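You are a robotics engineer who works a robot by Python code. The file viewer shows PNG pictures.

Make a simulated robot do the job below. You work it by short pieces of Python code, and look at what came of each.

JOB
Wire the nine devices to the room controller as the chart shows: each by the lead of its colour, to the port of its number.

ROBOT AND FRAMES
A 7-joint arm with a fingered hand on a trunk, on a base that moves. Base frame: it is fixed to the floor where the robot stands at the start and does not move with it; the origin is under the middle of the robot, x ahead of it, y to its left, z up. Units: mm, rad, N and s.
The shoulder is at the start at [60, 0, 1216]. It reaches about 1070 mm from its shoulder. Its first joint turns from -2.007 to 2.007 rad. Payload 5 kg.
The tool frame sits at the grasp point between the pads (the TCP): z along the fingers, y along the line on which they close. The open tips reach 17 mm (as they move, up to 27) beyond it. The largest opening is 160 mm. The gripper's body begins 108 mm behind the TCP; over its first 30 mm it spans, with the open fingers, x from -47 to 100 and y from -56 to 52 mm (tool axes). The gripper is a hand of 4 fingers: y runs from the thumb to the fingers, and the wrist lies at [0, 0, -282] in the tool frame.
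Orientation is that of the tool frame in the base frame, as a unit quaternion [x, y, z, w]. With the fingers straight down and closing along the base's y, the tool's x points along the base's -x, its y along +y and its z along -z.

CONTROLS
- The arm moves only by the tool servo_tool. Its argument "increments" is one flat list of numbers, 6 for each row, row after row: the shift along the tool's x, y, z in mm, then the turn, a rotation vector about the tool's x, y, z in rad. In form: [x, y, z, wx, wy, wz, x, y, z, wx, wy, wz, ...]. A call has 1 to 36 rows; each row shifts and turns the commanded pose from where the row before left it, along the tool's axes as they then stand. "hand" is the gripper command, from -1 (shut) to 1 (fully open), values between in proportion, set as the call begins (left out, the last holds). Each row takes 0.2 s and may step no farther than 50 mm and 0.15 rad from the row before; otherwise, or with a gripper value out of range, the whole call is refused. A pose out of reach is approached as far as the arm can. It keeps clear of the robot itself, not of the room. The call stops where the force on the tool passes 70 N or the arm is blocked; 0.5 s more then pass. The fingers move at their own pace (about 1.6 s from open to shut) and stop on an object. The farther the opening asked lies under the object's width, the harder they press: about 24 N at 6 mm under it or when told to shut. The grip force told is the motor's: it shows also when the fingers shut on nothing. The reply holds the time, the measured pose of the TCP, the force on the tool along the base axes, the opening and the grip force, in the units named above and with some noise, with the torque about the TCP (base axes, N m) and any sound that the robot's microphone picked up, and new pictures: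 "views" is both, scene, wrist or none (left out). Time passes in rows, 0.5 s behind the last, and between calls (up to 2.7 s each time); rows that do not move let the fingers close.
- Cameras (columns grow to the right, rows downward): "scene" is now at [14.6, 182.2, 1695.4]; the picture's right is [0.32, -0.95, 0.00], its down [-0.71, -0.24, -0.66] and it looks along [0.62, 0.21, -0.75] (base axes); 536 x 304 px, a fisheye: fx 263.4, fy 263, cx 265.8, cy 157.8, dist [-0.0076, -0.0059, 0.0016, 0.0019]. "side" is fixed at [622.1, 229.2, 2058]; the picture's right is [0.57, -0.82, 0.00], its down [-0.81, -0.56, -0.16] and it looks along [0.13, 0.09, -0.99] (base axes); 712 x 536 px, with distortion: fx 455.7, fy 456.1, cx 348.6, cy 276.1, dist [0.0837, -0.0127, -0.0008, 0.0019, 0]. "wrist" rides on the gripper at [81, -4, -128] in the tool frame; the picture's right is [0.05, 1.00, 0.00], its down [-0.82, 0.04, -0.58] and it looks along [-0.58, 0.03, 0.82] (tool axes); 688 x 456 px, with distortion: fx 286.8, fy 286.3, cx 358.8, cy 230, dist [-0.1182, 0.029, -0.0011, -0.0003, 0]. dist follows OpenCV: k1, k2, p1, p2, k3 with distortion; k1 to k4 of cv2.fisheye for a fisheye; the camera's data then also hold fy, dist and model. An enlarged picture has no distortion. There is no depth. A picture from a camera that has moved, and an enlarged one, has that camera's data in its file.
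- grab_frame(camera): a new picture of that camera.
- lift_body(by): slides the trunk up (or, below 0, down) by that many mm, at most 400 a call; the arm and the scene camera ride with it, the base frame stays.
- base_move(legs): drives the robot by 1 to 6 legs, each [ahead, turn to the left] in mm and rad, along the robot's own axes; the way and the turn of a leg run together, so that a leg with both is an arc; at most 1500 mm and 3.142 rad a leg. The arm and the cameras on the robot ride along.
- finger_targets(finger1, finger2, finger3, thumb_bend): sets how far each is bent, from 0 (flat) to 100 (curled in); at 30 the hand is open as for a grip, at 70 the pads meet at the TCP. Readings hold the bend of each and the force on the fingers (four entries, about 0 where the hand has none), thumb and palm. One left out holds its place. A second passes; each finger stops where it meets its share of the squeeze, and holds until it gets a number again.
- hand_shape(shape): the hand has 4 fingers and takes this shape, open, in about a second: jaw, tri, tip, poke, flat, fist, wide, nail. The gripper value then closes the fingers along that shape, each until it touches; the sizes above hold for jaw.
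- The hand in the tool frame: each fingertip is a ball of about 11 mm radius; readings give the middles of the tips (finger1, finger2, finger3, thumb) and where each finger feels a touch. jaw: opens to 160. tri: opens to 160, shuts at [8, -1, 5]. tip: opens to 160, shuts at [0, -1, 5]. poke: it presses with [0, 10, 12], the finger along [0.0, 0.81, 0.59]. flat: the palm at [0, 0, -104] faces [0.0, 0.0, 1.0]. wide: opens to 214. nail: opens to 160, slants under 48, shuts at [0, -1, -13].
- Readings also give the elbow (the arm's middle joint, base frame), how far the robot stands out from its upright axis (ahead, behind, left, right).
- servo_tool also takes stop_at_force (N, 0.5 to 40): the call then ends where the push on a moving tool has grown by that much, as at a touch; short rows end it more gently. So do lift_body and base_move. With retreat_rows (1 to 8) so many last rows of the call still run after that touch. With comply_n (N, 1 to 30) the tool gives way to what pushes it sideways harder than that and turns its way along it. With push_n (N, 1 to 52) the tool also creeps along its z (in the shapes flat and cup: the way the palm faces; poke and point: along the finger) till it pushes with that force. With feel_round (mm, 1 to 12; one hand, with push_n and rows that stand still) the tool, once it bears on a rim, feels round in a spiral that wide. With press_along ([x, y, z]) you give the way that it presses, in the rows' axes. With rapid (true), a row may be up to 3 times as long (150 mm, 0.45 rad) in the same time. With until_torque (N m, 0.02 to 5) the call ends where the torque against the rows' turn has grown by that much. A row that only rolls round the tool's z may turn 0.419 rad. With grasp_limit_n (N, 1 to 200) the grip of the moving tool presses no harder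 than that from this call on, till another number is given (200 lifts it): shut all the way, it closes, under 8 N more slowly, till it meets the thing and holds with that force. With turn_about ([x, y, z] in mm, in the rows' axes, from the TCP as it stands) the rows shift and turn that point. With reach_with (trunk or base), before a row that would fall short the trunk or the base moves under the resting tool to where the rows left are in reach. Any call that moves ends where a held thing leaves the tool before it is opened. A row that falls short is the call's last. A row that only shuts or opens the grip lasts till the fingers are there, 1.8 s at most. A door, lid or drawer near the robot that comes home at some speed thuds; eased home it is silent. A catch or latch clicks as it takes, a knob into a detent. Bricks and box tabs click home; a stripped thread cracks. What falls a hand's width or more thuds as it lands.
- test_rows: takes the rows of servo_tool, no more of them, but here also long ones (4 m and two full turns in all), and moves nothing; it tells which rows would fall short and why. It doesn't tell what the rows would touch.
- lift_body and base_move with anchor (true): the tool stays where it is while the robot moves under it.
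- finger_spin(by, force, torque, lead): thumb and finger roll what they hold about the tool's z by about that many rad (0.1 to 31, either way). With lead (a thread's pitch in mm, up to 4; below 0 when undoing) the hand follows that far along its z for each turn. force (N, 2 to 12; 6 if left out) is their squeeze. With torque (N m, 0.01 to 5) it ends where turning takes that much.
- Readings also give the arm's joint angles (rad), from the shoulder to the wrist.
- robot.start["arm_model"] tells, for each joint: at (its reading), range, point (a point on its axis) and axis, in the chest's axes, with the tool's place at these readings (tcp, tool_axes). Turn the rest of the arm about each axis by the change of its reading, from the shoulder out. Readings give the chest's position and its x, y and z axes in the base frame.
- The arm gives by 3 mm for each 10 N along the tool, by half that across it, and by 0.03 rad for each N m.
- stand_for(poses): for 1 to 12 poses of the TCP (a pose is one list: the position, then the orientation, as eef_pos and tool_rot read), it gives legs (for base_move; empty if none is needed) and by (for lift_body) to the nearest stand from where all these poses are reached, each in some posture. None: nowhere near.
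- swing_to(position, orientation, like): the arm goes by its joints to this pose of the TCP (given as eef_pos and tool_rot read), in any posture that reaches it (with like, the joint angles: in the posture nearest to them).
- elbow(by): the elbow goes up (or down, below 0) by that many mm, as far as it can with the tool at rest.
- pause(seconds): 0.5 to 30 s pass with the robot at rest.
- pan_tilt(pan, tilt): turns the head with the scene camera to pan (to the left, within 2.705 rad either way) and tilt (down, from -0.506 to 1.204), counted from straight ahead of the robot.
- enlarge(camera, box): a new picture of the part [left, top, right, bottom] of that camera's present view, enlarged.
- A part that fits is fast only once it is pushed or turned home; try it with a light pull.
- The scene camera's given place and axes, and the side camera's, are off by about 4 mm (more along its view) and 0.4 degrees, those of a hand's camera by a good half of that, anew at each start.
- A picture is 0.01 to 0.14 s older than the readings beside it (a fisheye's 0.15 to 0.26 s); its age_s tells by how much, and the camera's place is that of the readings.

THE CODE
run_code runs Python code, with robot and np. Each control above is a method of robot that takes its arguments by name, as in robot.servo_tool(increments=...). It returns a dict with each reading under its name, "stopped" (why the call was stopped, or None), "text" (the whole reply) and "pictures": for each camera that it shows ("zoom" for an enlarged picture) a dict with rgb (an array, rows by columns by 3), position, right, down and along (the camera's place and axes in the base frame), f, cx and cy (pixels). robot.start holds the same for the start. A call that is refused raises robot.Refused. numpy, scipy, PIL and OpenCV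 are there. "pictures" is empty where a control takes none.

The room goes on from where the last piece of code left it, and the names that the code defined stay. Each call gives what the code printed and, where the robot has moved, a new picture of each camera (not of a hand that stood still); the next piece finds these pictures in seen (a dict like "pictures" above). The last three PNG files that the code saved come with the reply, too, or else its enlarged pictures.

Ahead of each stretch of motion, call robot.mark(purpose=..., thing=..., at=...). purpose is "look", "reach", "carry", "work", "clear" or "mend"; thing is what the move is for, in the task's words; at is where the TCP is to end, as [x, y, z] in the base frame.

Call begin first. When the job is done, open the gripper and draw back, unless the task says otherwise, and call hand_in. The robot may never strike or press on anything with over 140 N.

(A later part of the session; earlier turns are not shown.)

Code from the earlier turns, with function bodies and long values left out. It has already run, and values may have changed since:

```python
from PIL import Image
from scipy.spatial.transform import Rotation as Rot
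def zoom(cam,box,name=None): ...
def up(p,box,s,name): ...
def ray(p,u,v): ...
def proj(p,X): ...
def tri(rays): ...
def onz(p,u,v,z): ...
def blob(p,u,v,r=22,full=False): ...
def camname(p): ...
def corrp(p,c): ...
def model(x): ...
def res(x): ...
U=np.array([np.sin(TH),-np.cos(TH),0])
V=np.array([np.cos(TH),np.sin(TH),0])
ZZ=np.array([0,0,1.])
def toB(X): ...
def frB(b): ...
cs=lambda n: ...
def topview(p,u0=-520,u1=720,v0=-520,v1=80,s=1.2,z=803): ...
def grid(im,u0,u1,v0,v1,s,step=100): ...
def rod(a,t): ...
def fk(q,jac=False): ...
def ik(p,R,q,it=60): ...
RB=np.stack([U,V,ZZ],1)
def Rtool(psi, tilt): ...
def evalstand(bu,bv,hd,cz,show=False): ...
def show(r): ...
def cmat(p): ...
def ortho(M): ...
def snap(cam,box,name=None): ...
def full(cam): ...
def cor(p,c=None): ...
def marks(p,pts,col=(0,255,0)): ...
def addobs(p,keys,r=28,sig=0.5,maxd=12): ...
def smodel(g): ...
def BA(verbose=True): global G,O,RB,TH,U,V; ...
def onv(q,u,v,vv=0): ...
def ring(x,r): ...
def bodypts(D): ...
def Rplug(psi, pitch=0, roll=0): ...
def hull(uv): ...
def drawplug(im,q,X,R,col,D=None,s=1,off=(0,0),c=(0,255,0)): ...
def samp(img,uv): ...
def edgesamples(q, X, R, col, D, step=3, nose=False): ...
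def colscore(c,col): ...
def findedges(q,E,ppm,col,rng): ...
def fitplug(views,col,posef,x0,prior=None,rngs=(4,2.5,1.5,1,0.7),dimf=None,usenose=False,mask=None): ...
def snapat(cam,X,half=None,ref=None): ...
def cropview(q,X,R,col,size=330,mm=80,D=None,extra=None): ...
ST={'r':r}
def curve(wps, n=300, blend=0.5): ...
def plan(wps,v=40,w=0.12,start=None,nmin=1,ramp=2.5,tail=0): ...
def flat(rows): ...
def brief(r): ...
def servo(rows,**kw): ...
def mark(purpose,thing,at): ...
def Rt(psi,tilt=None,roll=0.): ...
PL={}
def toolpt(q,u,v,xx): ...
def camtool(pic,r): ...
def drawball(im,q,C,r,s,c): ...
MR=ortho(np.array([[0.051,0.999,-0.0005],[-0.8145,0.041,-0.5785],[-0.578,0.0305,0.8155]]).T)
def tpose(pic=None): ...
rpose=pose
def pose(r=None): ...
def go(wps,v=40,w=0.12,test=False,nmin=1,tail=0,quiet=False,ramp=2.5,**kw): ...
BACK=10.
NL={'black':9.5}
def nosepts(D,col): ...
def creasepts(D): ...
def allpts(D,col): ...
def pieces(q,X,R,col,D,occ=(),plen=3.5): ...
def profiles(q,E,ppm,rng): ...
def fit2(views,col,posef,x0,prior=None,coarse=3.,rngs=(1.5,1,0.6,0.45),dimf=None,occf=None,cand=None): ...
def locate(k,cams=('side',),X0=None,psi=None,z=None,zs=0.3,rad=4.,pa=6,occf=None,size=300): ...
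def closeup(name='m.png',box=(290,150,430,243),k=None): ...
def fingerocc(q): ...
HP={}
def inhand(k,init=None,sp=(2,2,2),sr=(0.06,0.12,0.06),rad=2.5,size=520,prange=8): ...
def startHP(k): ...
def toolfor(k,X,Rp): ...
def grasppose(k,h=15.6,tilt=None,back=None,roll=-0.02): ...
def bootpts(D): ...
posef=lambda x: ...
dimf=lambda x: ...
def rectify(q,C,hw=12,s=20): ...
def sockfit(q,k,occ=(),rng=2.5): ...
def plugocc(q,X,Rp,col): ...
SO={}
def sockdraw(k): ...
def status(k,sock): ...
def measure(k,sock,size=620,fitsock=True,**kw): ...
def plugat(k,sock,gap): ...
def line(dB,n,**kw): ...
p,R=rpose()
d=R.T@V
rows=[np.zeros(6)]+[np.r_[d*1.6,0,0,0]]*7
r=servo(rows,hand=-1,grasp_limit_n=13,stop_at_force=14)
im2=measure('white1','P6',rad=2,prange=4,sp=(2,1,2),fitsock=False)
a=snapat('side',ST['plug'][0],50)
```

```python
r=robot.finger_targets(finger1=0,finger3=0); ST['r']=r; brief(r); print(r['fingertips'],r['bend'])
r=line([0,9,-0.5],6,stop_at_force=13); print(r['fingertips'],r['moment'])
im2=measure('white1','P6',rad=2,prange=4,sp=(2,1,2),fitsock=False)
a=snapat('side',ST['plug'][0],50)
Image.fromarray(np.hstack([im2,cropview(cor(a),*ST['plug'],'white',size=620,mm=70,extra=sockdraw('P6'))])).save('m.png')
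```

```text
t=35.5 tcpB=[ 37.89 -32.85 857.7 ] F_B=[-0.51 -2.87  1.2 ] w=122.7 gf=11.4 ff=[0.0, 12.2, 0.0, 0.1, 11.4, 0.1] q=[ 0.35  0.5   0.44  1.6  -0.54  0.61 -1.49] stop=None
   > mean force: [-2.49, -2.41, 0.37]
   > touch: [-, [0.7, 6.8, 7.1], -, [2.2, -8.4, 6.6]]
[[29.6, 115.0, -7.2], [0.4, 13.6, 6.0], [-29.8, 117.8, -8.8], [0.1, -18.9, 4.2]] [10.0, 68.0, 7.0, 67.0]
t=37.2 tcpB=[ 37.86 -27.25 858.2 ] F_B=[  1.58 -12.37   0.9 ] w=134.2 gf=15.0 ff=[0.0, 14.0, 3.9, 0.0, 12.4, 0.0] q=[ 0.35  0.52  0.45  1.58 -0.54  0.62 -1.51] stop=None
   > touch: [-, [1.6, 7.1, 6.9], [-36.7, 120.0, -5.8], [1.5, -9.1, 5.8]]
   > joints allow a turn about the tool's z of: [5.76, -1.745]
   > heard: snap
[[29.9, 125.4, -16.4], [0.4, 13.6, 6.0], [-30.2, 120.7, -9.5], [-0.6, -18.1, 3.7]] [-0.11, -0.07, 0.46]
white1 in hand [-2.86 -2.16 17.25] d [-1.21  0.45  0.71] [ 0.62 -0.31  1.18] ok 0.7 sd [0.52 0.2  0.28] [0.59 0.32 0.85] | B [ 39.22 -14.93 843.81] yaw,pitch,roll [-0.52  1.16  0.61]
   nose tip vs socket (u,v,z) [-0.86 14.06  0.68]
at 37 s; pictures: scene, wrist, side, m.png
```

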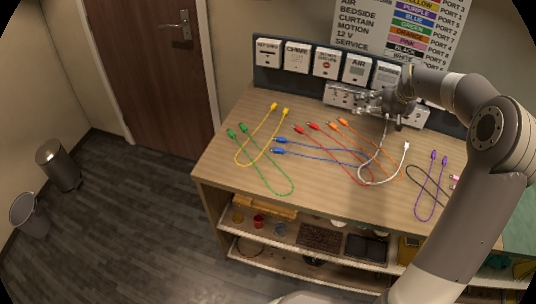

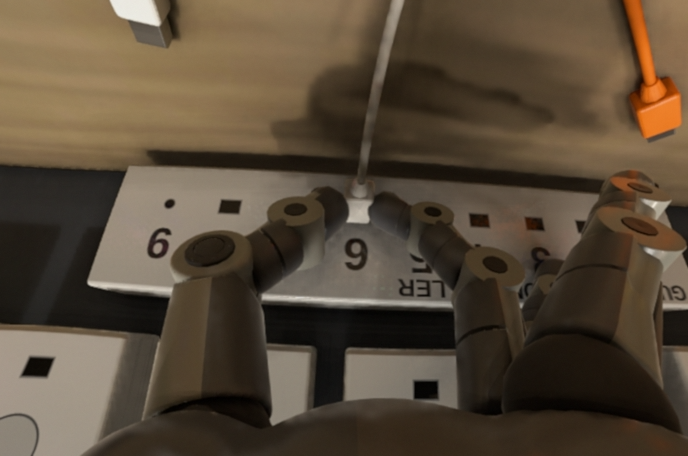

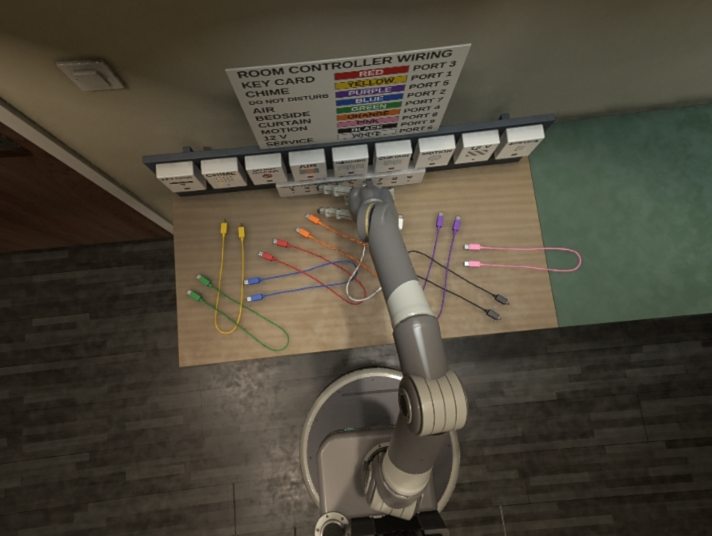

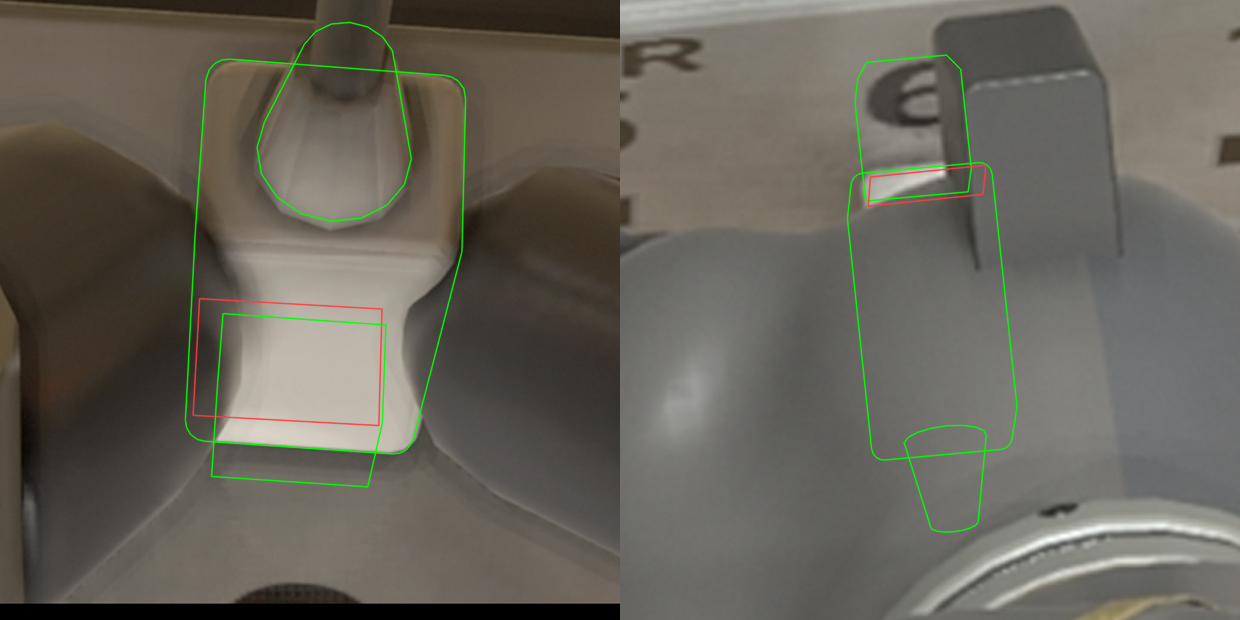

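```python
mark('work','white lead in port 6, light pull',rpose()[0]-V*4)
p,R=rpose(); d=R.T@V
r=servo([np.r_[-d*2.2,0,0,0]]*2+[np.zeros(6)]*2); brief(r); print(RB.T@np.array(r['mean force']))
```

```text
t=38.4 tcpB=[ 38.54 -26.92 856.8 ] F_B=[ 0.74 -2.5   0.5 ] w=129.6 gf=12.8 ff=[0.0, 12.6, 0.1, 0.0, 12.2, 0.0] q=[ 0.34  0.51  0.44  1.58 -0.55  0.61 -1.49] stop=None
   > mean force: [-1.73, -2.11, 0.64]
   > touch: [-, [0.6, 6.4, 7.6], -, [2.2, -8.7, 7.5]]
   > joints allow a turn about the tool's z of: [5.76, -1.745]
[ 0.46 -2.69  0.64]
at 38 s; pictures: scene, wrist, side
```

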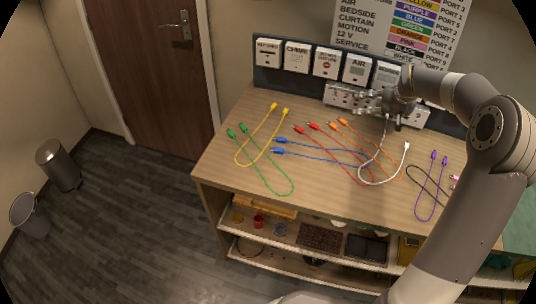

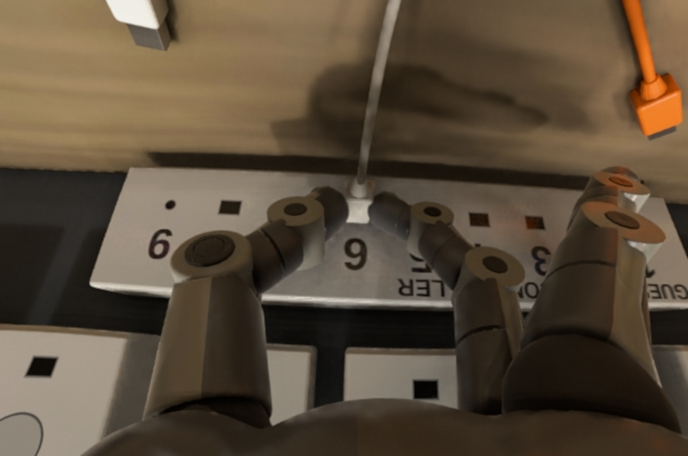

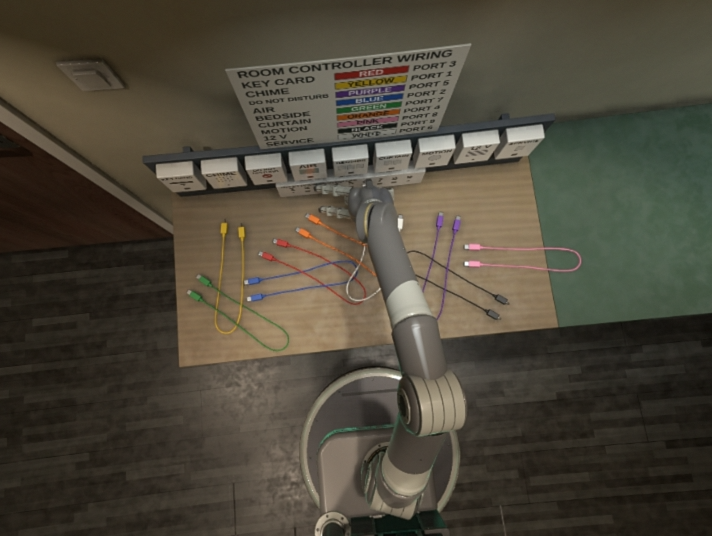

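```python
p,R=rpose(); d=R.T@V
r=servo([np.r_[-d*1.5,0,0,0]]*2+[np.zeros(6)]*2); brief(r); print(RB.T@np.array(r['mean force']))
```

```text
t=39.3 tcpB=[ 37.85 -27.11 856.8 ] F_B=[-0.28  3.03  1.1 ] w=129.5 gf=12.1 ff=[0.0, 12.0, 0.0, 0.0, 11.3, 0.0] q=[ 0.34  0.51  0.44  1.59 -0.55  0.6  -1.48] stop=None
   > mean force: [3.86, 2.6, 0.78]
   > touch: [-, [0.9, 7.0, 7.0], -, [2.1, -9.7, 7.2]]
   > joints allow a turn about the tool's z of: [5.76, -1.745]
[0.57 4.62 0.78]
at 39 s; pictures: scene, wrist, side
```

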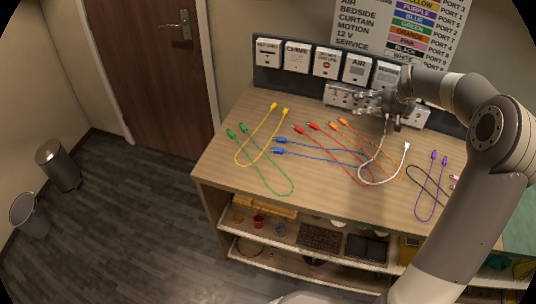

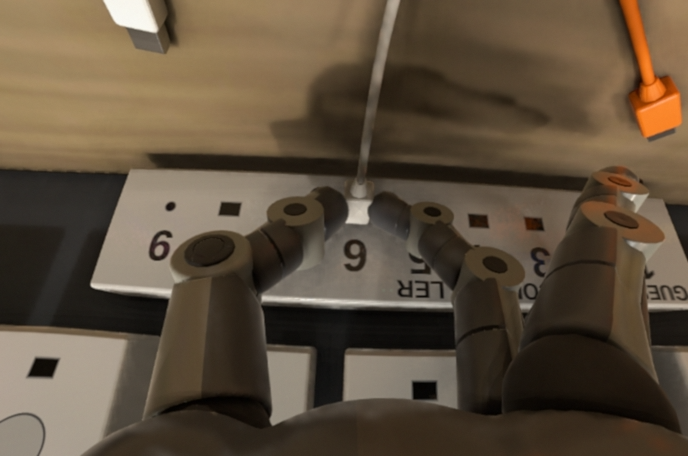

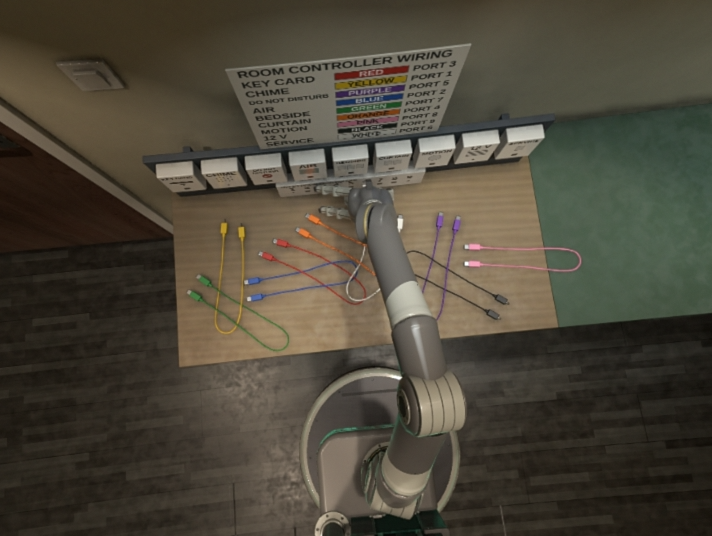

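```python
MP=np.array([81.4,-3.5,-128.3])
_snap0,_full0=snap,full
def fixpic(p):
    if p['cam']=='wrist':
        pp,R=rpose(); M=R@MR; Mc=ortho(cmat(p)); 
        M=Rot.from_rotvec(0.25*Rot.from_matrix(Mc@M.T).as_rotvec()).as_matrix()@M
        p['given']=np.array(p['position']); p['position']=0.8*(pp+M@MR.T@MP)+0.2*p['given']; p['right'],p['down'],p['along']=M.T; p['ref']=M; p['eef']=True
    return p
def full(cam): return fixpic(_full0(cam))
def snap(cam,box,name=None): return fixpic(_snap0(cam,box,name))
ZT=800.3; PIN=np.array([0,-1.0,4.8]); OPEN=-0.72
def grasppose(k,h=16.0,tilt=None,back=None,roll=-0.03):
    X,psi=PL[k]; R=Rt(psi,tilt,roll); c=X-(BACK if back is None else back)*Rplug(psi)[:,0]; c[2]=ZT+h
    return c-R@PIN,R
def locate(k,cams=('side',),X0=None,psi=None,z=None,zs=0.3,rad=4.,pa=6,occf=None,size=300):
    col=k[:-1]
    if X0 is None: X0,psi=PL[k]
    vs=[cor(snapat(c,X0)) for c in cams]
    z=ZT+6.7 if z is None else z
    posef=lambda x:(x[:3],Rplug(x[3]))
    g=np.arange(-rad,rad+.01,0.35); cand=np.array([[a,b,0,c] for a in g for b in g for c in np.radians(np.arange(-pa,pa+.1,2))])
    xx,ok,sd=fit2(vs,col,posef,np.r_[X0[:2],z,psi],prior=lambda x:np.array([(x[2]-z)/zs]),cand=cand,coarse=rad+1,occf=occf)
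    print(k,toB(xx[:3]),round(np.degrees(xx[3]),1),'moved',RB.T@(xx[:3]-X0),'ok',round(ok,2)); PL[k]=(xx[:3],xx[3])
    return np.hstack([cropview(q,*posef(xx),col,size=size,mm=60) for q in vs])
_pieces0=pieces
def pieces(q,X,R,col,D,occ=(),plen=3.5):
    E,ppm=_pieces0(q,X,R,col,D,occ,plen)
    if len(E) and X[2]<ZT+9:   # edges on the bench have a contact shadow
        A=allpts(D,col)[0]; low=(A[E[:,0].astype(int),2]<-4)&(A[E[:,1].astype(int),2]<-4)&(E[:,9]==0); E[low,8]*=0.15
    if len(E): E[E[:,9]==3,8]=0.6
    return E,ppm
def hover(k,**kw):
    g,R=grasppose(k,**kw); return g-R[:,2]*24+[0,0,6],R
def leave(wps,v=38,w=0.12,out=45):
    p,R=rpose(); a=p-R[:,2]*out+[0,0,5]
    rows=np.r_[np.zeros((1,6)),plan([(a,R)]+wps,v,w,start=(p,R))]
    t=robot.test_rows(increments=flat(rows))
    if 'every row is in reach' not in t['text'] or len(rows)>36: print(len(rows),t['text']); return
    r=servo(rows,hand=OPEN,grasp_limit_n=200); brief(r); print('   err',RB.T@(rpose()[0]-wps[-1][0])); return r
ims=[locate(k,('side',)) for k in('purple2','purple1')]
h,R=hover('purple2')
mark('reach','purple lead, plug for port 5',grasppose('purple2')[0])
r=leave([(h+[0,0,55]-20*V,R),(h,R)])
print(r['fingertips'])
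ims.append(locate('purple2',('wrist',),size=600,rad=3,pa=4,zs=0.5))
Image.fromarray(np.hstack([np.vstack(ims[:2]),ims[2]])).save('m.png')
```

```text
purple2 [ 283.67 -131.    806.98] -20.2 moved [ 1.41  0.67 -0.02] ok 0.82
purple1 [ 238.88 -115.    806.98] -16.6 moved [ 1.33  0.72 -0.02] ok 0.77
t=43.0 tcpB=[ 276.55 -160.08  846.2 ] F_B=[-0.82 -0.48 -0.5 ] w=21.0 gf=0.2 ff=[0.0, 0.0, 0.1, 0.0, 0.0, 0.1] q=[ 0.76  0.32  0.4   1.9  -0.26  0.4  -1.64] stop=None
   > joints allow a turn about the tool's z of: [5.934, -1.92]
   err [ 2.15 -4.23  0.29]
[[29.5, 124.1, -14.5], [0.0, 21.5, 7.2], [-30.6, 123.9, -14.8], [0.1, -24.3, 3.7]]
purple2 [ 284.05 -131.66  806.9 ] -19.7 moved [ 0.39 -0.66 -0.08] ok 0.77
at 43 s; pictures: scene, wrist, side, m.png
```

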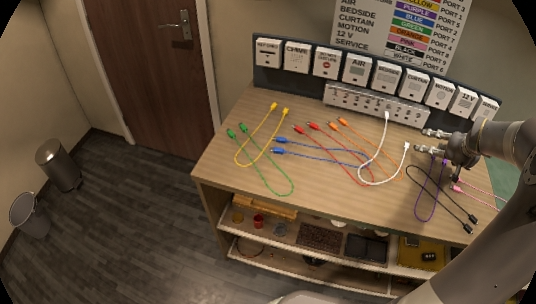

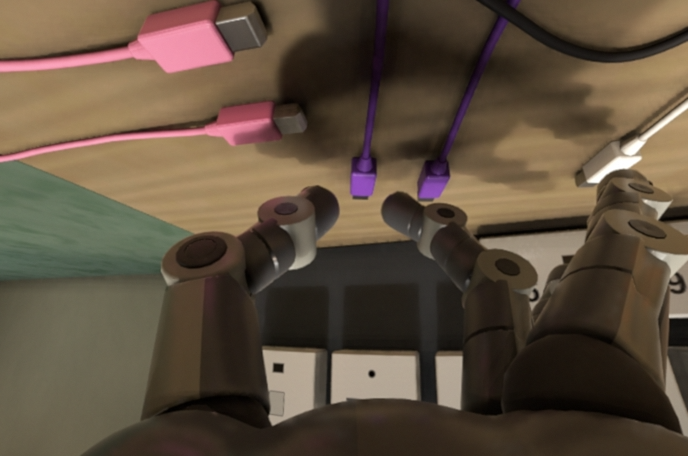

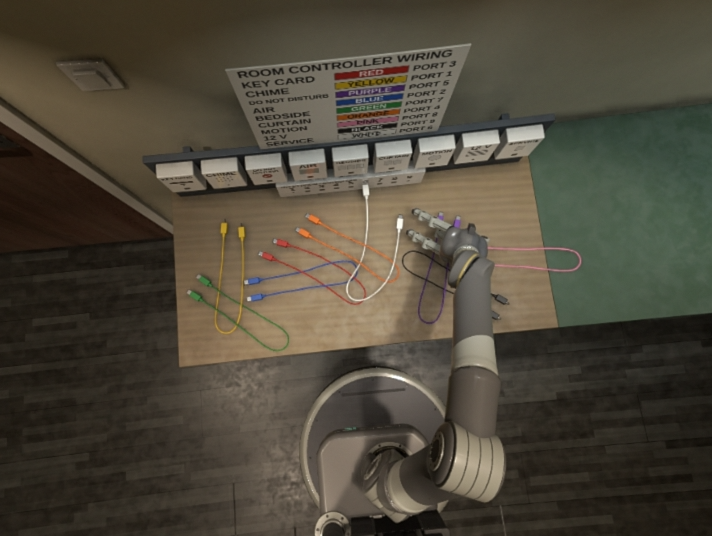

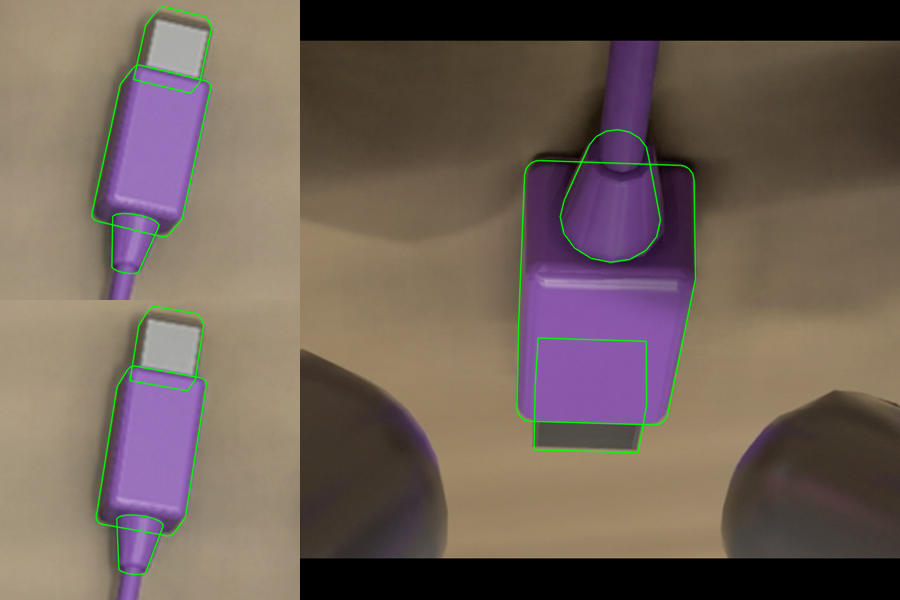

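```python
locate('white2',('side',),rad=6,pa=12)
def tips(g,R): return {n:toB(g+R@np.array(t)) for n,t in (('f1',[30,124.5,-15]),('f3',[-30,124.5,-15]),('cam',[100,0,-108]))}
print(tips(*grasppose('purple2')))
def pick(k,**kw):
    g,R=grasppose(k,**kw)
    r=go([(g+[0,0,12],R),(g+[0,0,-0.8],R)],v=5,w=0.03,ramp=1.5,grasp_limit_n=4,stop_at_force=6)
    r=robot.finger_targets(finger2=76,thumb_bend=75); ST['r']=r; brief(r); print(r['fingertips'],r['bend'])
    startHP(k); HP[k]=(HP[k][0]*[1,0,1]+[0,-1.5,0],HP[k][1])
    return inhand(k,sp=(1,2,1),sr=(0.02,0.01,0.04),prange=0)
g,R=grasppose('purple2')
if np.linalg.norm(tips(g,R)['f1'][:2]-toB(PL['white2'][0])[:2])>24:
    Image.fromarray(pick('purple2')).save('m.png')
```

```text
white2 [ 126.49 -110.27  806.98] -12.9 moved [ 4.78  3.33 -0.02] ok 0.73
{'f1': array([ 150.3 , -134.85,  818.39]), 'f3': array([166.87, -88.57, 852.8 ]), 'cam': array([ 233.51, -279.9 ,  851.33])}
t=44.9 tcpB=[ 278.07 -141.26  820.2 ] F_B=[-0.59  0.38 -0.5 ] w=21.0 gf=0.0 ff=[0.0, 0.1, 0.0, 0.1, 0.0, 0.1] q=[ 0.73  0.39  0.38  1.87 -0.27  0.36 -1.61] stop=None
   > joints allow a turn about the tool's z of: [5.934, -1.92]
   err [-1.19  2.14  0.64] [-0.41  2.53  2.12] rows 8 eef-cam [ 0.31 -0.01  0.11]
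t=45.8 tcpB=[ 278.07 -141.26  820.3 ] F_B=[0.49 0.11 0.  ] w=132.3 gf=1.5 ff=[0.1, 1.7, 0.0, 0.1, 1.7, 0.0] q=[ 0.73  0.39  0.38  1.87 -0.27  0.36 -1.61] stop=None
   > mean force: [-0.14, -0.43, -0.02]
   > touch: [-, [2.1, 7.7, 8.4], -, [1.7, -8.0, 6.7]]
[[29.5, 124.1, -14.5], [0.8, 17.2, 6.4], [-30.6, 123.9, -14.8], [-0.4, -17.9, 3.3]] [2.0, 67.0, 1.0, 66.0]
purple2 in hand [-1.07 -1.   16.98] d [-0.51  0.49 -0.09] [-0.43 -0.01 -1.72] ok 0.69 sd [0.79 0.11 0.34] [0.54 0.22 0.25] | B [ 281.75 -131.41  806.86] yaw,pitch,roll [-21.42   0.01  -0.42]
at 46 s; pictures: scene, wrist, side, m.png
```

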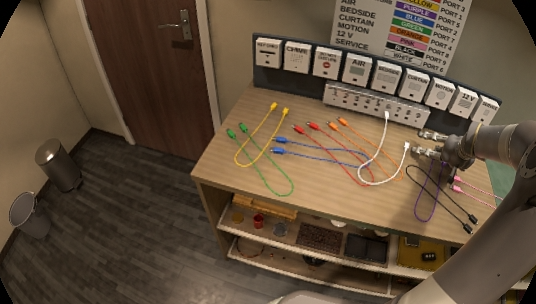

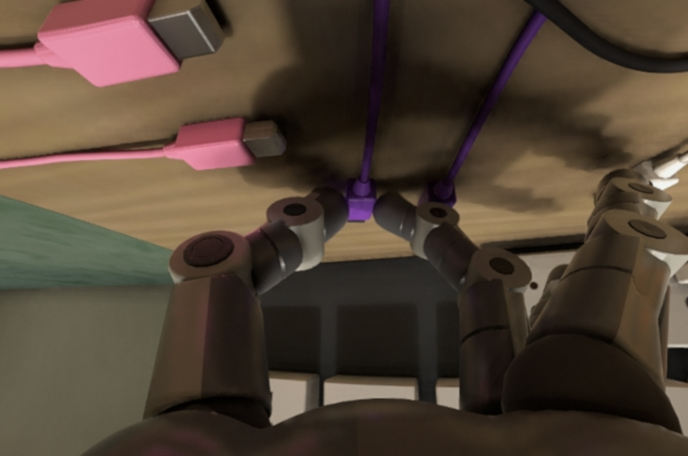

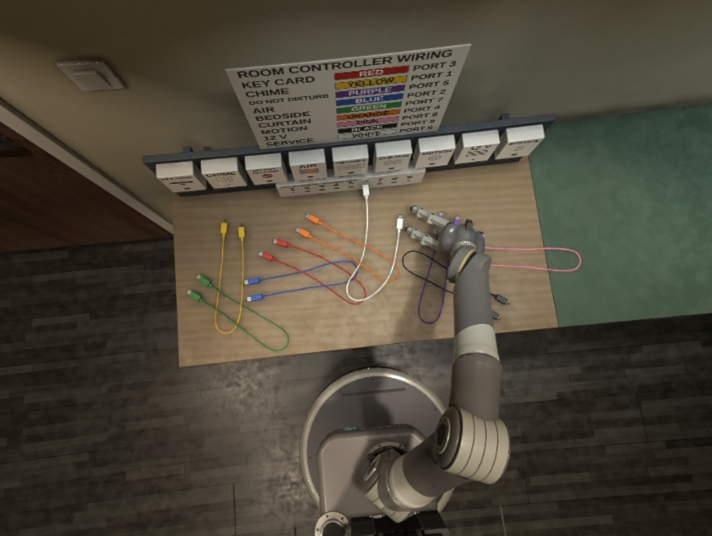

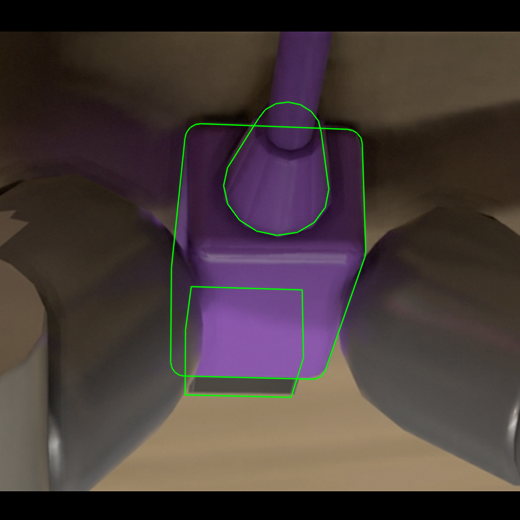

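```python
def carry(k,sock,vias,gap=11,v=32,w=0.1,lift=22,lim=5,purpose='carry'):
    p,R=tpose(); X=p+R@HP[k][0]; Rp=R@HP[k][1]
    psi0=Rot.from_matrix(Rplug(0).T@Rp).as_euler('ZYX')[0]
    wps=[(p+[0,0,lift],R)]
    for b in vias: wps.append(toolfor(k,frB(b[:3]),Rplug(np.radians(b[3]))))
    SO.pop(sock,None)
    wps.append(toolfor(k,plugat(k,sock,gap),Rplug(0)))
    mark(purpose,f'{k[:-1]} lead to '+NAME[sock],toolfor(k,plugat(k,sock,-NL.get(k[:-1],14)),Rplug(0))[0])
    r=go(wps,v=v,w=w,tail=1,test=True,grasp_limit_n=lim)
    if r is None: return
    print(r['fingertips'])
    return measure(k,sock)
NAME={f'P{i}':f'port {i}' for i in range(1,10)}
NAME.update({f'D{i+1}':n for i,n in enumerate(['KEY CARD','CHIME','DO NOT DISTURB','AIR','BEDSIDE','CURTAIN','MOTION','12 V','SERVICE'])})
im=carry('purple2','P5',[(170,-120,892,-12),(10,-85,885,0)])
Image.fromarray(im).save('m.png')
```

```text
t=49.2 tcpB=[ -0.73 -52.15 859.1 ] F_B=[ 0.26 -0.62 -0.3 ] w=132.1 gf=1.7 ff=[0.1, 1.4, 0.0, 0.0, 1.6, 0.1] q=[ 0.35  0.44  0.47  1.7  -0.45  0.51 -1.48] stop=None
   > touch: [-, [2.0, 8.0, 8.0], -, [1.5, -7.8, 7.2]]
   > joints allow a turn about the tool's z of: [5.76, -1.92]
   err [-0.57 -1.35  0.57] [5.29 4.34 0.23] rows 15 eef-cam [-0.14 -0.18 -0.03]
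[[29.5, 124.1, -14.5], [0.8, 17.2, 6.4], [-30.6, 123.9, -14.8], [-0.4, -17.9, 3.3]]
purple2 in hand [-1.23 -0.95 17.46] d [ 0.41  0.08 -0.3 ] [-0.42 -1.23  0.6 ] ok 0.81 sd [0.44 0.06 0.21] [0.39 0.2  0.22] | B [ -0.71 -40.87 845.56] yaw,pitch,roll [ 0.62  1.53 -0.18]
   socket offset [-0.35 -1.15] 0.79 0.31
   nose tip vs socket (u,v,z) [ -0.67 -11.88   2.25]
at 49 s; pictures: scene, wrist, side, m.png
```

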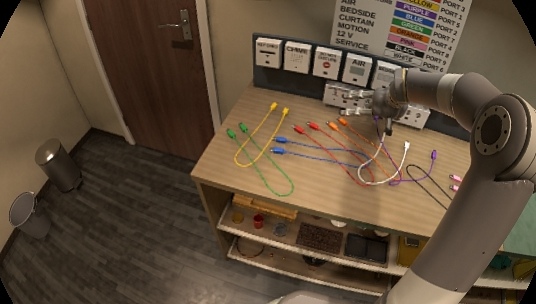

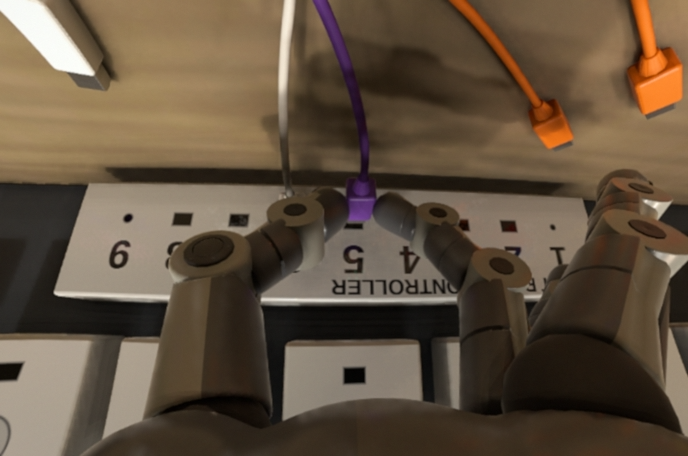

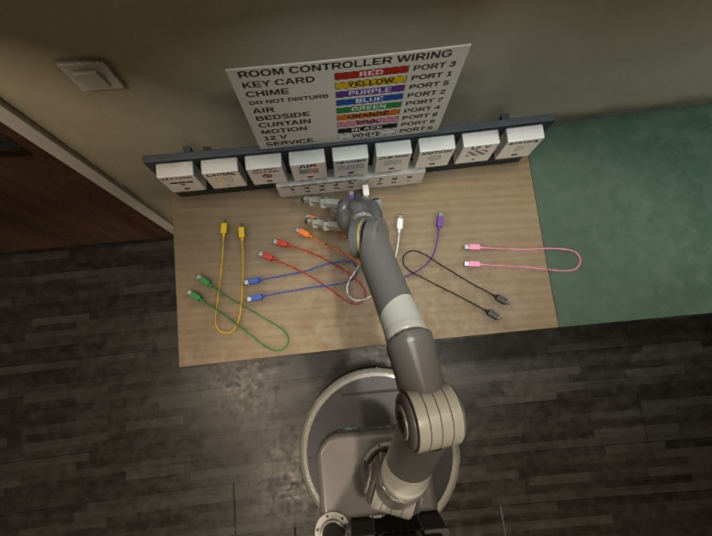

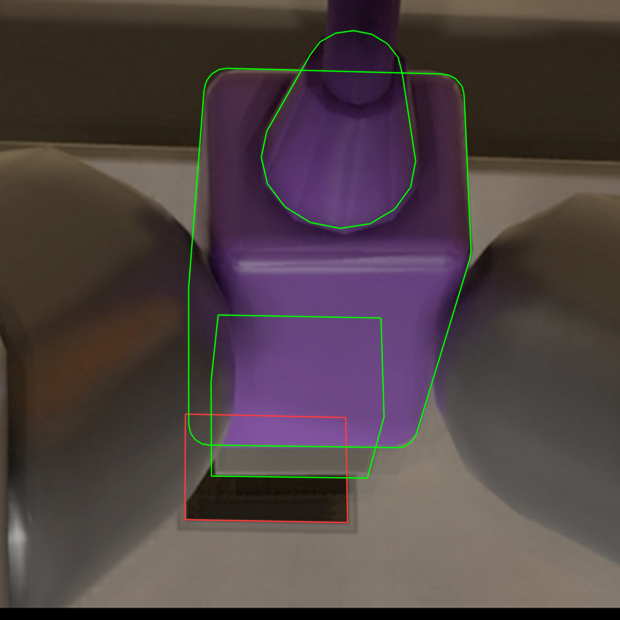

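```python
def enter(k,sock,depth=6.5,dz=0.,du=0.,f=2.8,**kw):
    off=du*U+dz*ZZ
    a=toolfor(k,plugat(k,sock,5)+off,Rplug(0)); b=toolfor(k,plugat(k,sock,-depth)+off,Rplug(0))
    mark('work',f'{k[:-1]} lead into '+NAME[sock],toolfor(k,plugat(k,sock,-NL.get(k[:-1],14)),Rplug(0))[0])
    r=go([a,b],v=3.5,w=0.02,ramp=1.0,stop_at_force=f,tail=1,**kw)
    return check(k,sock)
def check(k,sock):
    im2=measure(k,sock,rad=2,prange=4,sp=(1,1,2),fitsock=False,size=480)
    a=snapat('side',ST['plug'][0],50)
    return np.hstack([im2,cropview(cor(a),*ST['plug'],k[:-1],size=480,mm=70,extra=sockdraw(sock))])
im=enter('purple2','P5'); Image.fromarray(im).save('m.png')
```

```text
t=50.9 tcpB=[ -0.52 -32.99 857.4 ] F_B=[ 0.18 -0.55  0.1 ] w=131.7 gf=0.7 ff=[0.0, 1.2, 0.0, 0.0, 1.2, 0.0] q=[ 0.32  0.49  0.45  1.61 -0.48  0.58 -1.5 ] stop=None
   > touch: [-, [2.5, 8.1, 8.9], -, [2.8, -7.9, 8.0]]
   > joints allow a turn about the tool's z of: [5.76, -1.745]
   err [-0.01  0.44 -0.51] [-2.02 -3.45  2.5 ] rows 8 eef-cam [-0.19 -0.2  -0.03]
purple2 in hand [ 1.16 -0.92 17.63] d [-1.9   0.03 -1.47] [ 0.47 -5.36  0.55] ok 0.77 sd [0.41 0.05 0.21] [0.35 0.22 0.2 ] | B [ -0.38 -23.98 842.06] yaw,pitch,roll [0.69 5.25 0.24]
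   nose tip vs socket (u,v,z) [-0.37  4.9   0.63]
at 51 s; pictures: scene, wrist, side, m.png
```

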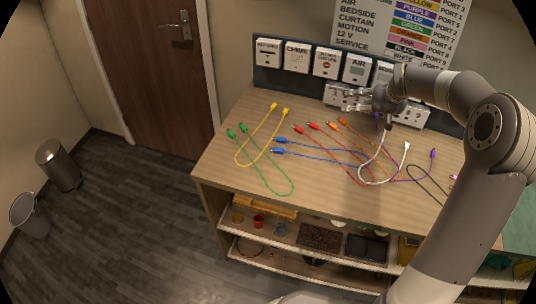

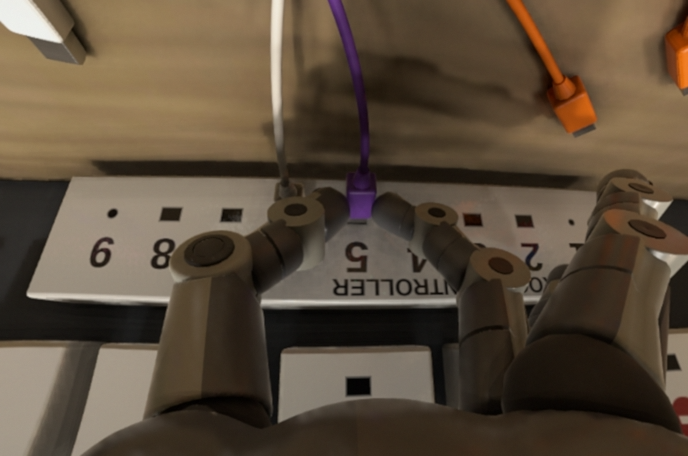

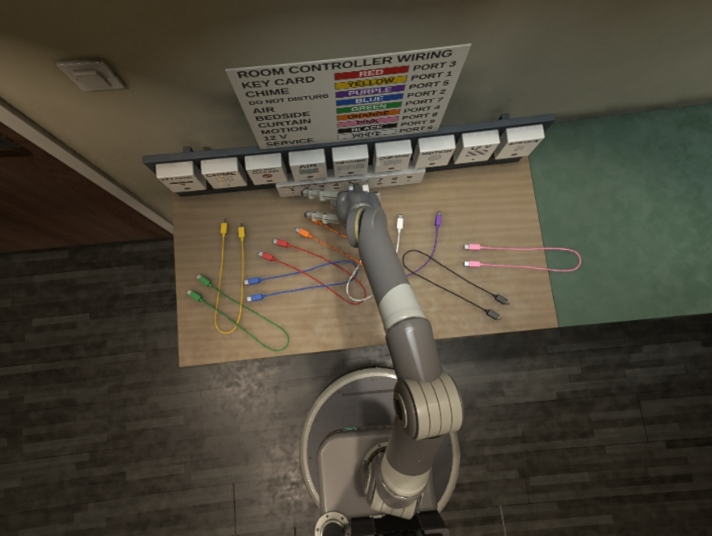

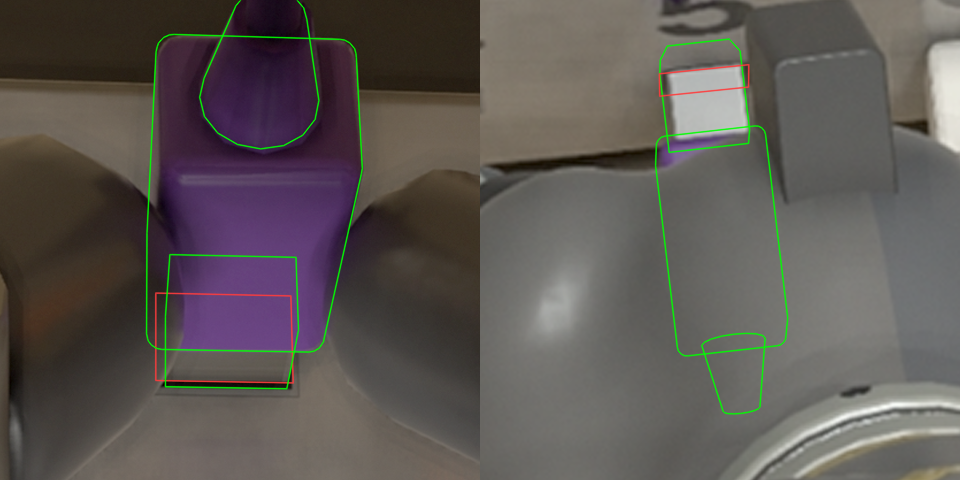

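```python
r=line([0,0.5,1.6],1,grasp_limit_n=9)
r=robot.finger_targets(finger2=76,thumb_bend=75); ST['r']=r; brief(r); print(r['fingertips'])
im=check('purple2','P5'); Image.fromarray(im).save('m.png')
```

```text
t=52.1 tcpB=[ -0.41 -32.42 859.8 ] F_B=[ 0.28  0.02 -0.1 ] w=130.3 gf=0.1 ff=[0.1, 0.0, 0.0, 0.0, 0.0, 0.0] q=[ 0.32  0.5   0.45  1.61 -0.48  0.59 -1.5 ] stop=stopped in row 1: the held thing left the tool; the commanded pose is now the measured one
   > joints allow a turn about the tool's z of: [5.76, -1.745]
   > stopped in row 1: the held thing left the tool; the commanded pose is now the measured one
t=53.3 tcpB=[ -0.34 -32.48 859.9 ] F_B=[ 0.85 -1.   -0.2 ] w=122.0 gf=0.0 ff=[0.0, 0.0, 0.0, 0.0, 0.0, 0.1] q=[ 0.32  0.5   0.45  1.61 -0.48  0.59 -1.5 ] stop=None
   > mean force: [0.03, -0.17, 0.06]
[[29.5, 124.1, -14.5], [-0.7, 11.4, 2.9], [-30.6, 123.9, -14.8], [0.2, -8.0, 2.3]]
purple2 in hand [-0.25 -1.17 15.91] d [ 0.43 -0.32  2.18] [0.87 3.92 0.79] ok 0.35 sd [0.94 0.54 1.03] [1.39 4.98 1.93] | B [ -0.34 -23.37 846.45] yaw,pitch,roll [1.53 1.36 1.06]
   nose tip vs socket (u,v,z) [-0.77  5.61  3.07]
at 53 s; pictures: scene, wrist, side, m.png
```

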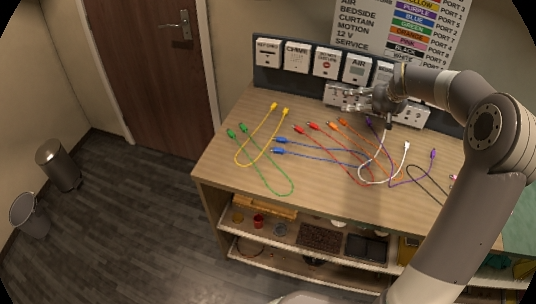

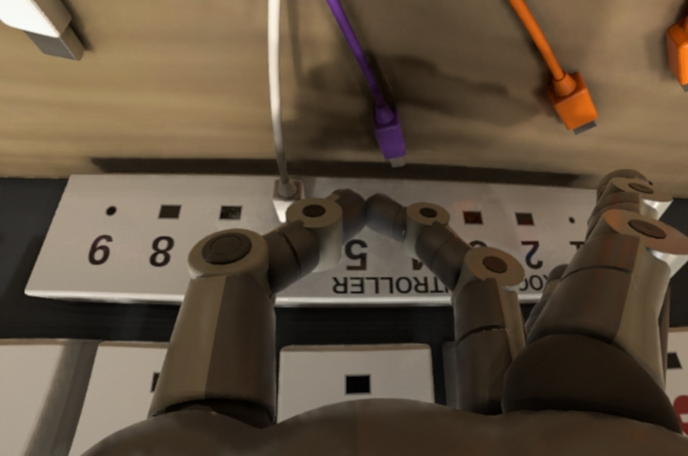

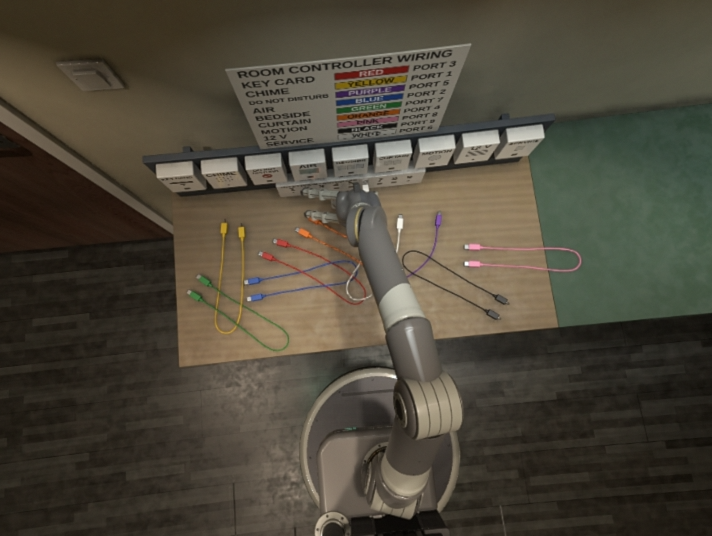

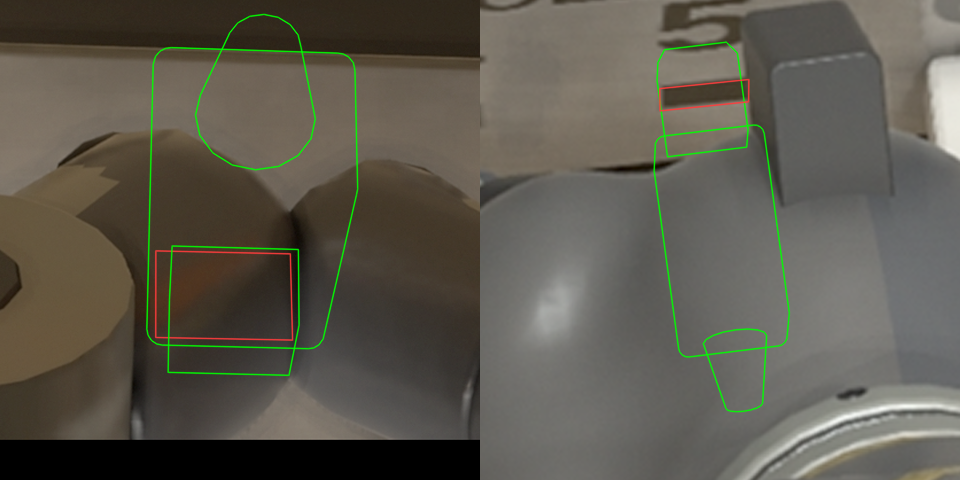

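```python
wf=full('wrist'); X0=onz(cor(wf),389,137,808); print(toB(X0))
q=cor(snapat('wrist',X0)); qs=cor(snapat('scene',X0))
Image.fromarray(np.hstack([cropview(q,X0,None,'purple',size=600,mm=70),cropview(qs,X0,None,'purple',size=600,mm=150)])).save('m.png')
```

```text
[-18.4  -32.49 808.  ]
at 53 s; pictures: m.png
```

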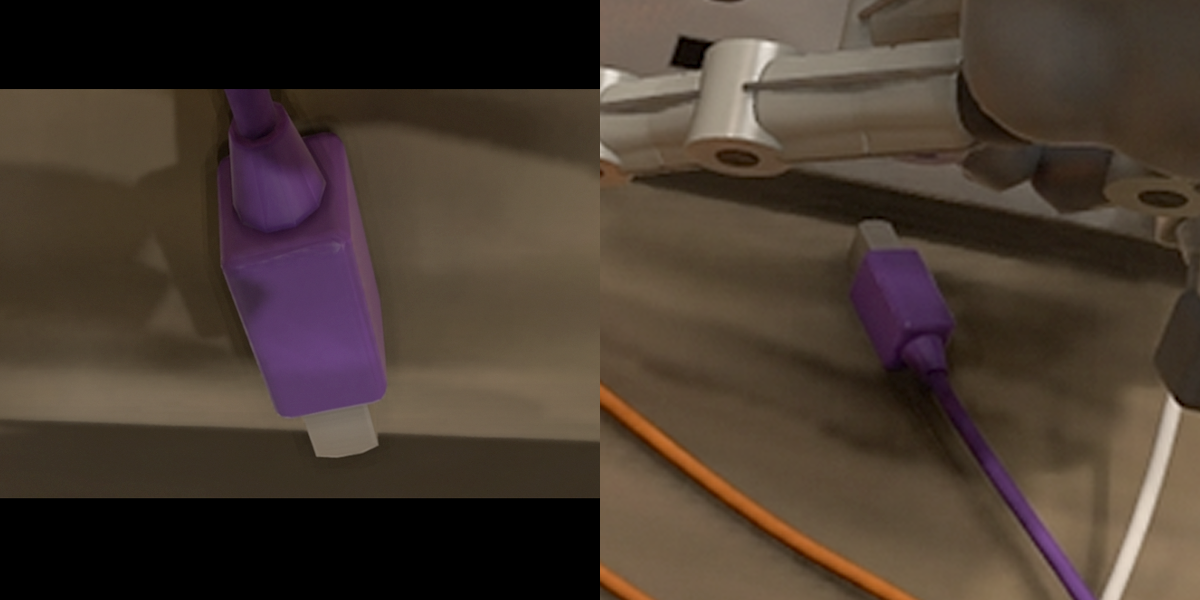

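```python
posef=lambda x:(x[:3],Rplug(x[3],0,np.pi/2))
g=np.arange(-4,4.01,0.4); cand=np.array([[a,b,0,c] for a in g for b in g for c in np.radians(np.arange(-8,8.1,2))])
xx,ok,sd=fit2([q,qs],'purple',posef,np.r_[X0[:2],ZT+8,np.radians(14)],prior=lambda x:np.array([(x[2]-ZT-8)/0.3]),cand=cand,coarse=5)
print(toB(xx[:3]),np.degrees(xx[3]),ok)
Image.fromarray(np.hstack([cropview(a,*posef(xx),'purple',size=400,mm=70) for a in(q,qs)])).save('m.png')
Xs,ps=xx[:3],xx[3]; h_,l_=Rplug(ps)[:,0],Rplug(ps)[:,1]
Rh=Rt(np.radians(2),None,-0.03)
TH_=np.array([0,-29.5,3.8])   # thumb ball at a 34 mm opening
c0=Xs-3*h_-l_*(6.7+12+2.5); c0[2]=ZT+17.0
t0=c0-Rh@TH_; print(toB(t0),tips(t0,Rh),toB(t0+Rh@[0,-62,-52]),toB(t0+Rh@[0,28,6]))
```

```text
[-18.15 -35.85 808.18] 21.66305119699112 0.8051388944724704
[-26.6  -34.52 821.14] {'f1': array([-149.29,  -74.14,  819.27]), 'f3': array([-151.01,  -25.02,  853.68]), 'cam': array([ -18.35, -178.15,  852.21])} [ 37.89 -61.03 862.19] [-54.86 -32.54 816.91]
at 53 s; pictures: m.png
```

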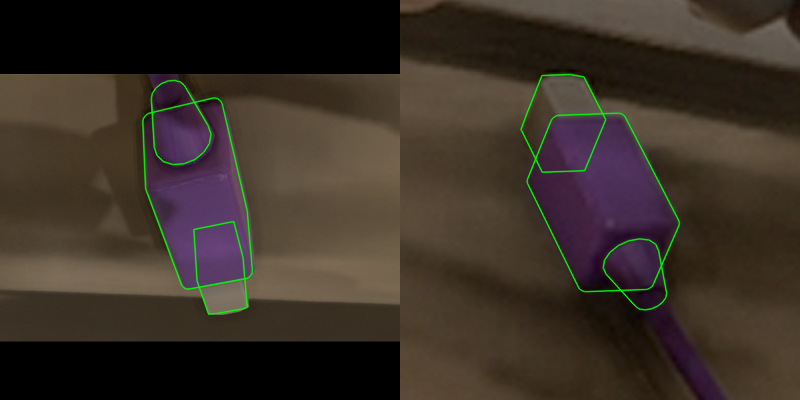

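```python
mark('mend','purple plug lying on its side',t0+l_*18)
r=go([(frB([-20,-42,864]),Rh),(t0+[0,0,16],Rh),(t0,Rh)],v=9,w=0.04,ramp=1.5,hand=-0.575,grasp_limit_n=200,tail=1)
print(r['fingertips'])
q=closeup('m.png',(280,140,440,246))
```

```text
t=55.3 tcpB=[-27.87 -34.13 820.4 ] F_B=[-0.4  -0.31  1.5 ] w=32.6 gf=0.1 ff=[0.0, 0.0, 0.0, 0.0, 0.0, 0.0] q=[ 0.21  0.52  0.37  1.68 -0.54  0.45 -1.34] stop=None
   > joints allow a turn about the tool's z of: [5.76, -1.92]
   err [-1.13  0.36 -0.74] [ 3.41 -0.78  0.62] rows 9 eef-cam [-0.13  0.03  0.  ]
[[29.5, 124.1, -14.5], [-0.2, 26.7, 6.5], [-30.6, 123.9, -14.8], [-0.7, -29.1, 3.8]]
at 55 s; pictures: scene, wrist, side, m.png
```

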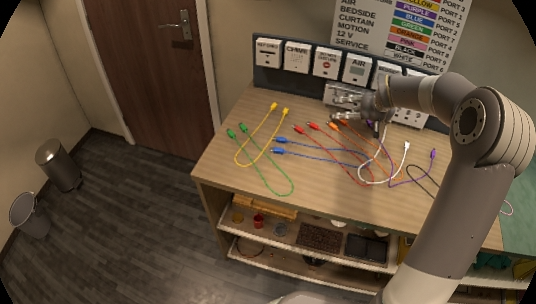

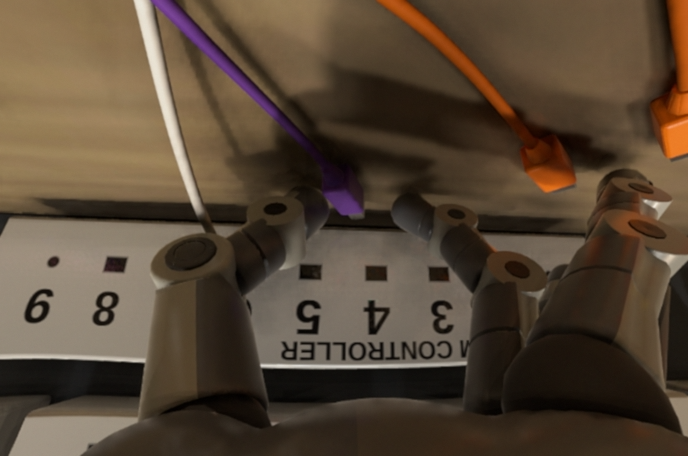

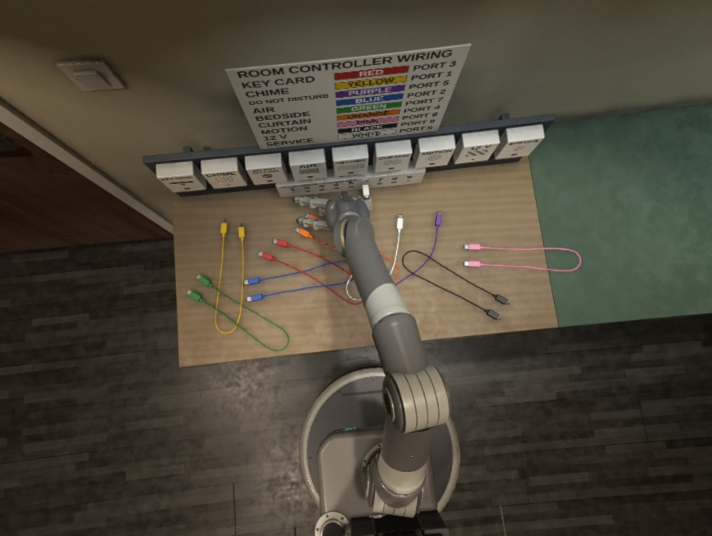

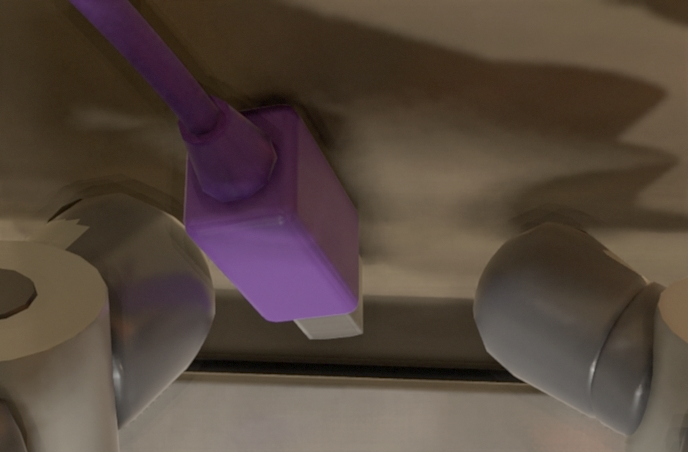

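```python
p,R=rpose(); pts=[l_*1.3]
for a in np.radians([-31,-22,-13,-4,5,13]): pts.append(l_*(1.3+13.3+20.8*np.sin(a))+ZZ*(20.8*np.cos(a)-16)*0.95)
d=np.diff(np.r_[np.zeros((1,3)),np.array(pts)],axis=0)
r=servo([np.r_[R.T@a,0,0,0] for a in d]+[np.zeros(6)],stop_at_force=6); brief(r)
q=closeup('m.png',(280,130,440,236))
```

```text
t=57.2 tcpB=[-43.93 -41.64 825.5 ] F_B=[1.47 1.24 1.2 ] w=33.0 gf=0.0 ff=[0.1, 0.1, 0.0, 0.0, 1.7, 0.1] q=[ 0.17  0.49  0.35  1.7  -0.55  0.45 -1.3 ] stop=None
   > touch: [-, -, -, [7.0, -22.0, 8.0]]
   > joints allow a turn about the tool's z of: [5.76, -2.094]
at 57 s; pictures: scene, wrist, side, m.png
```

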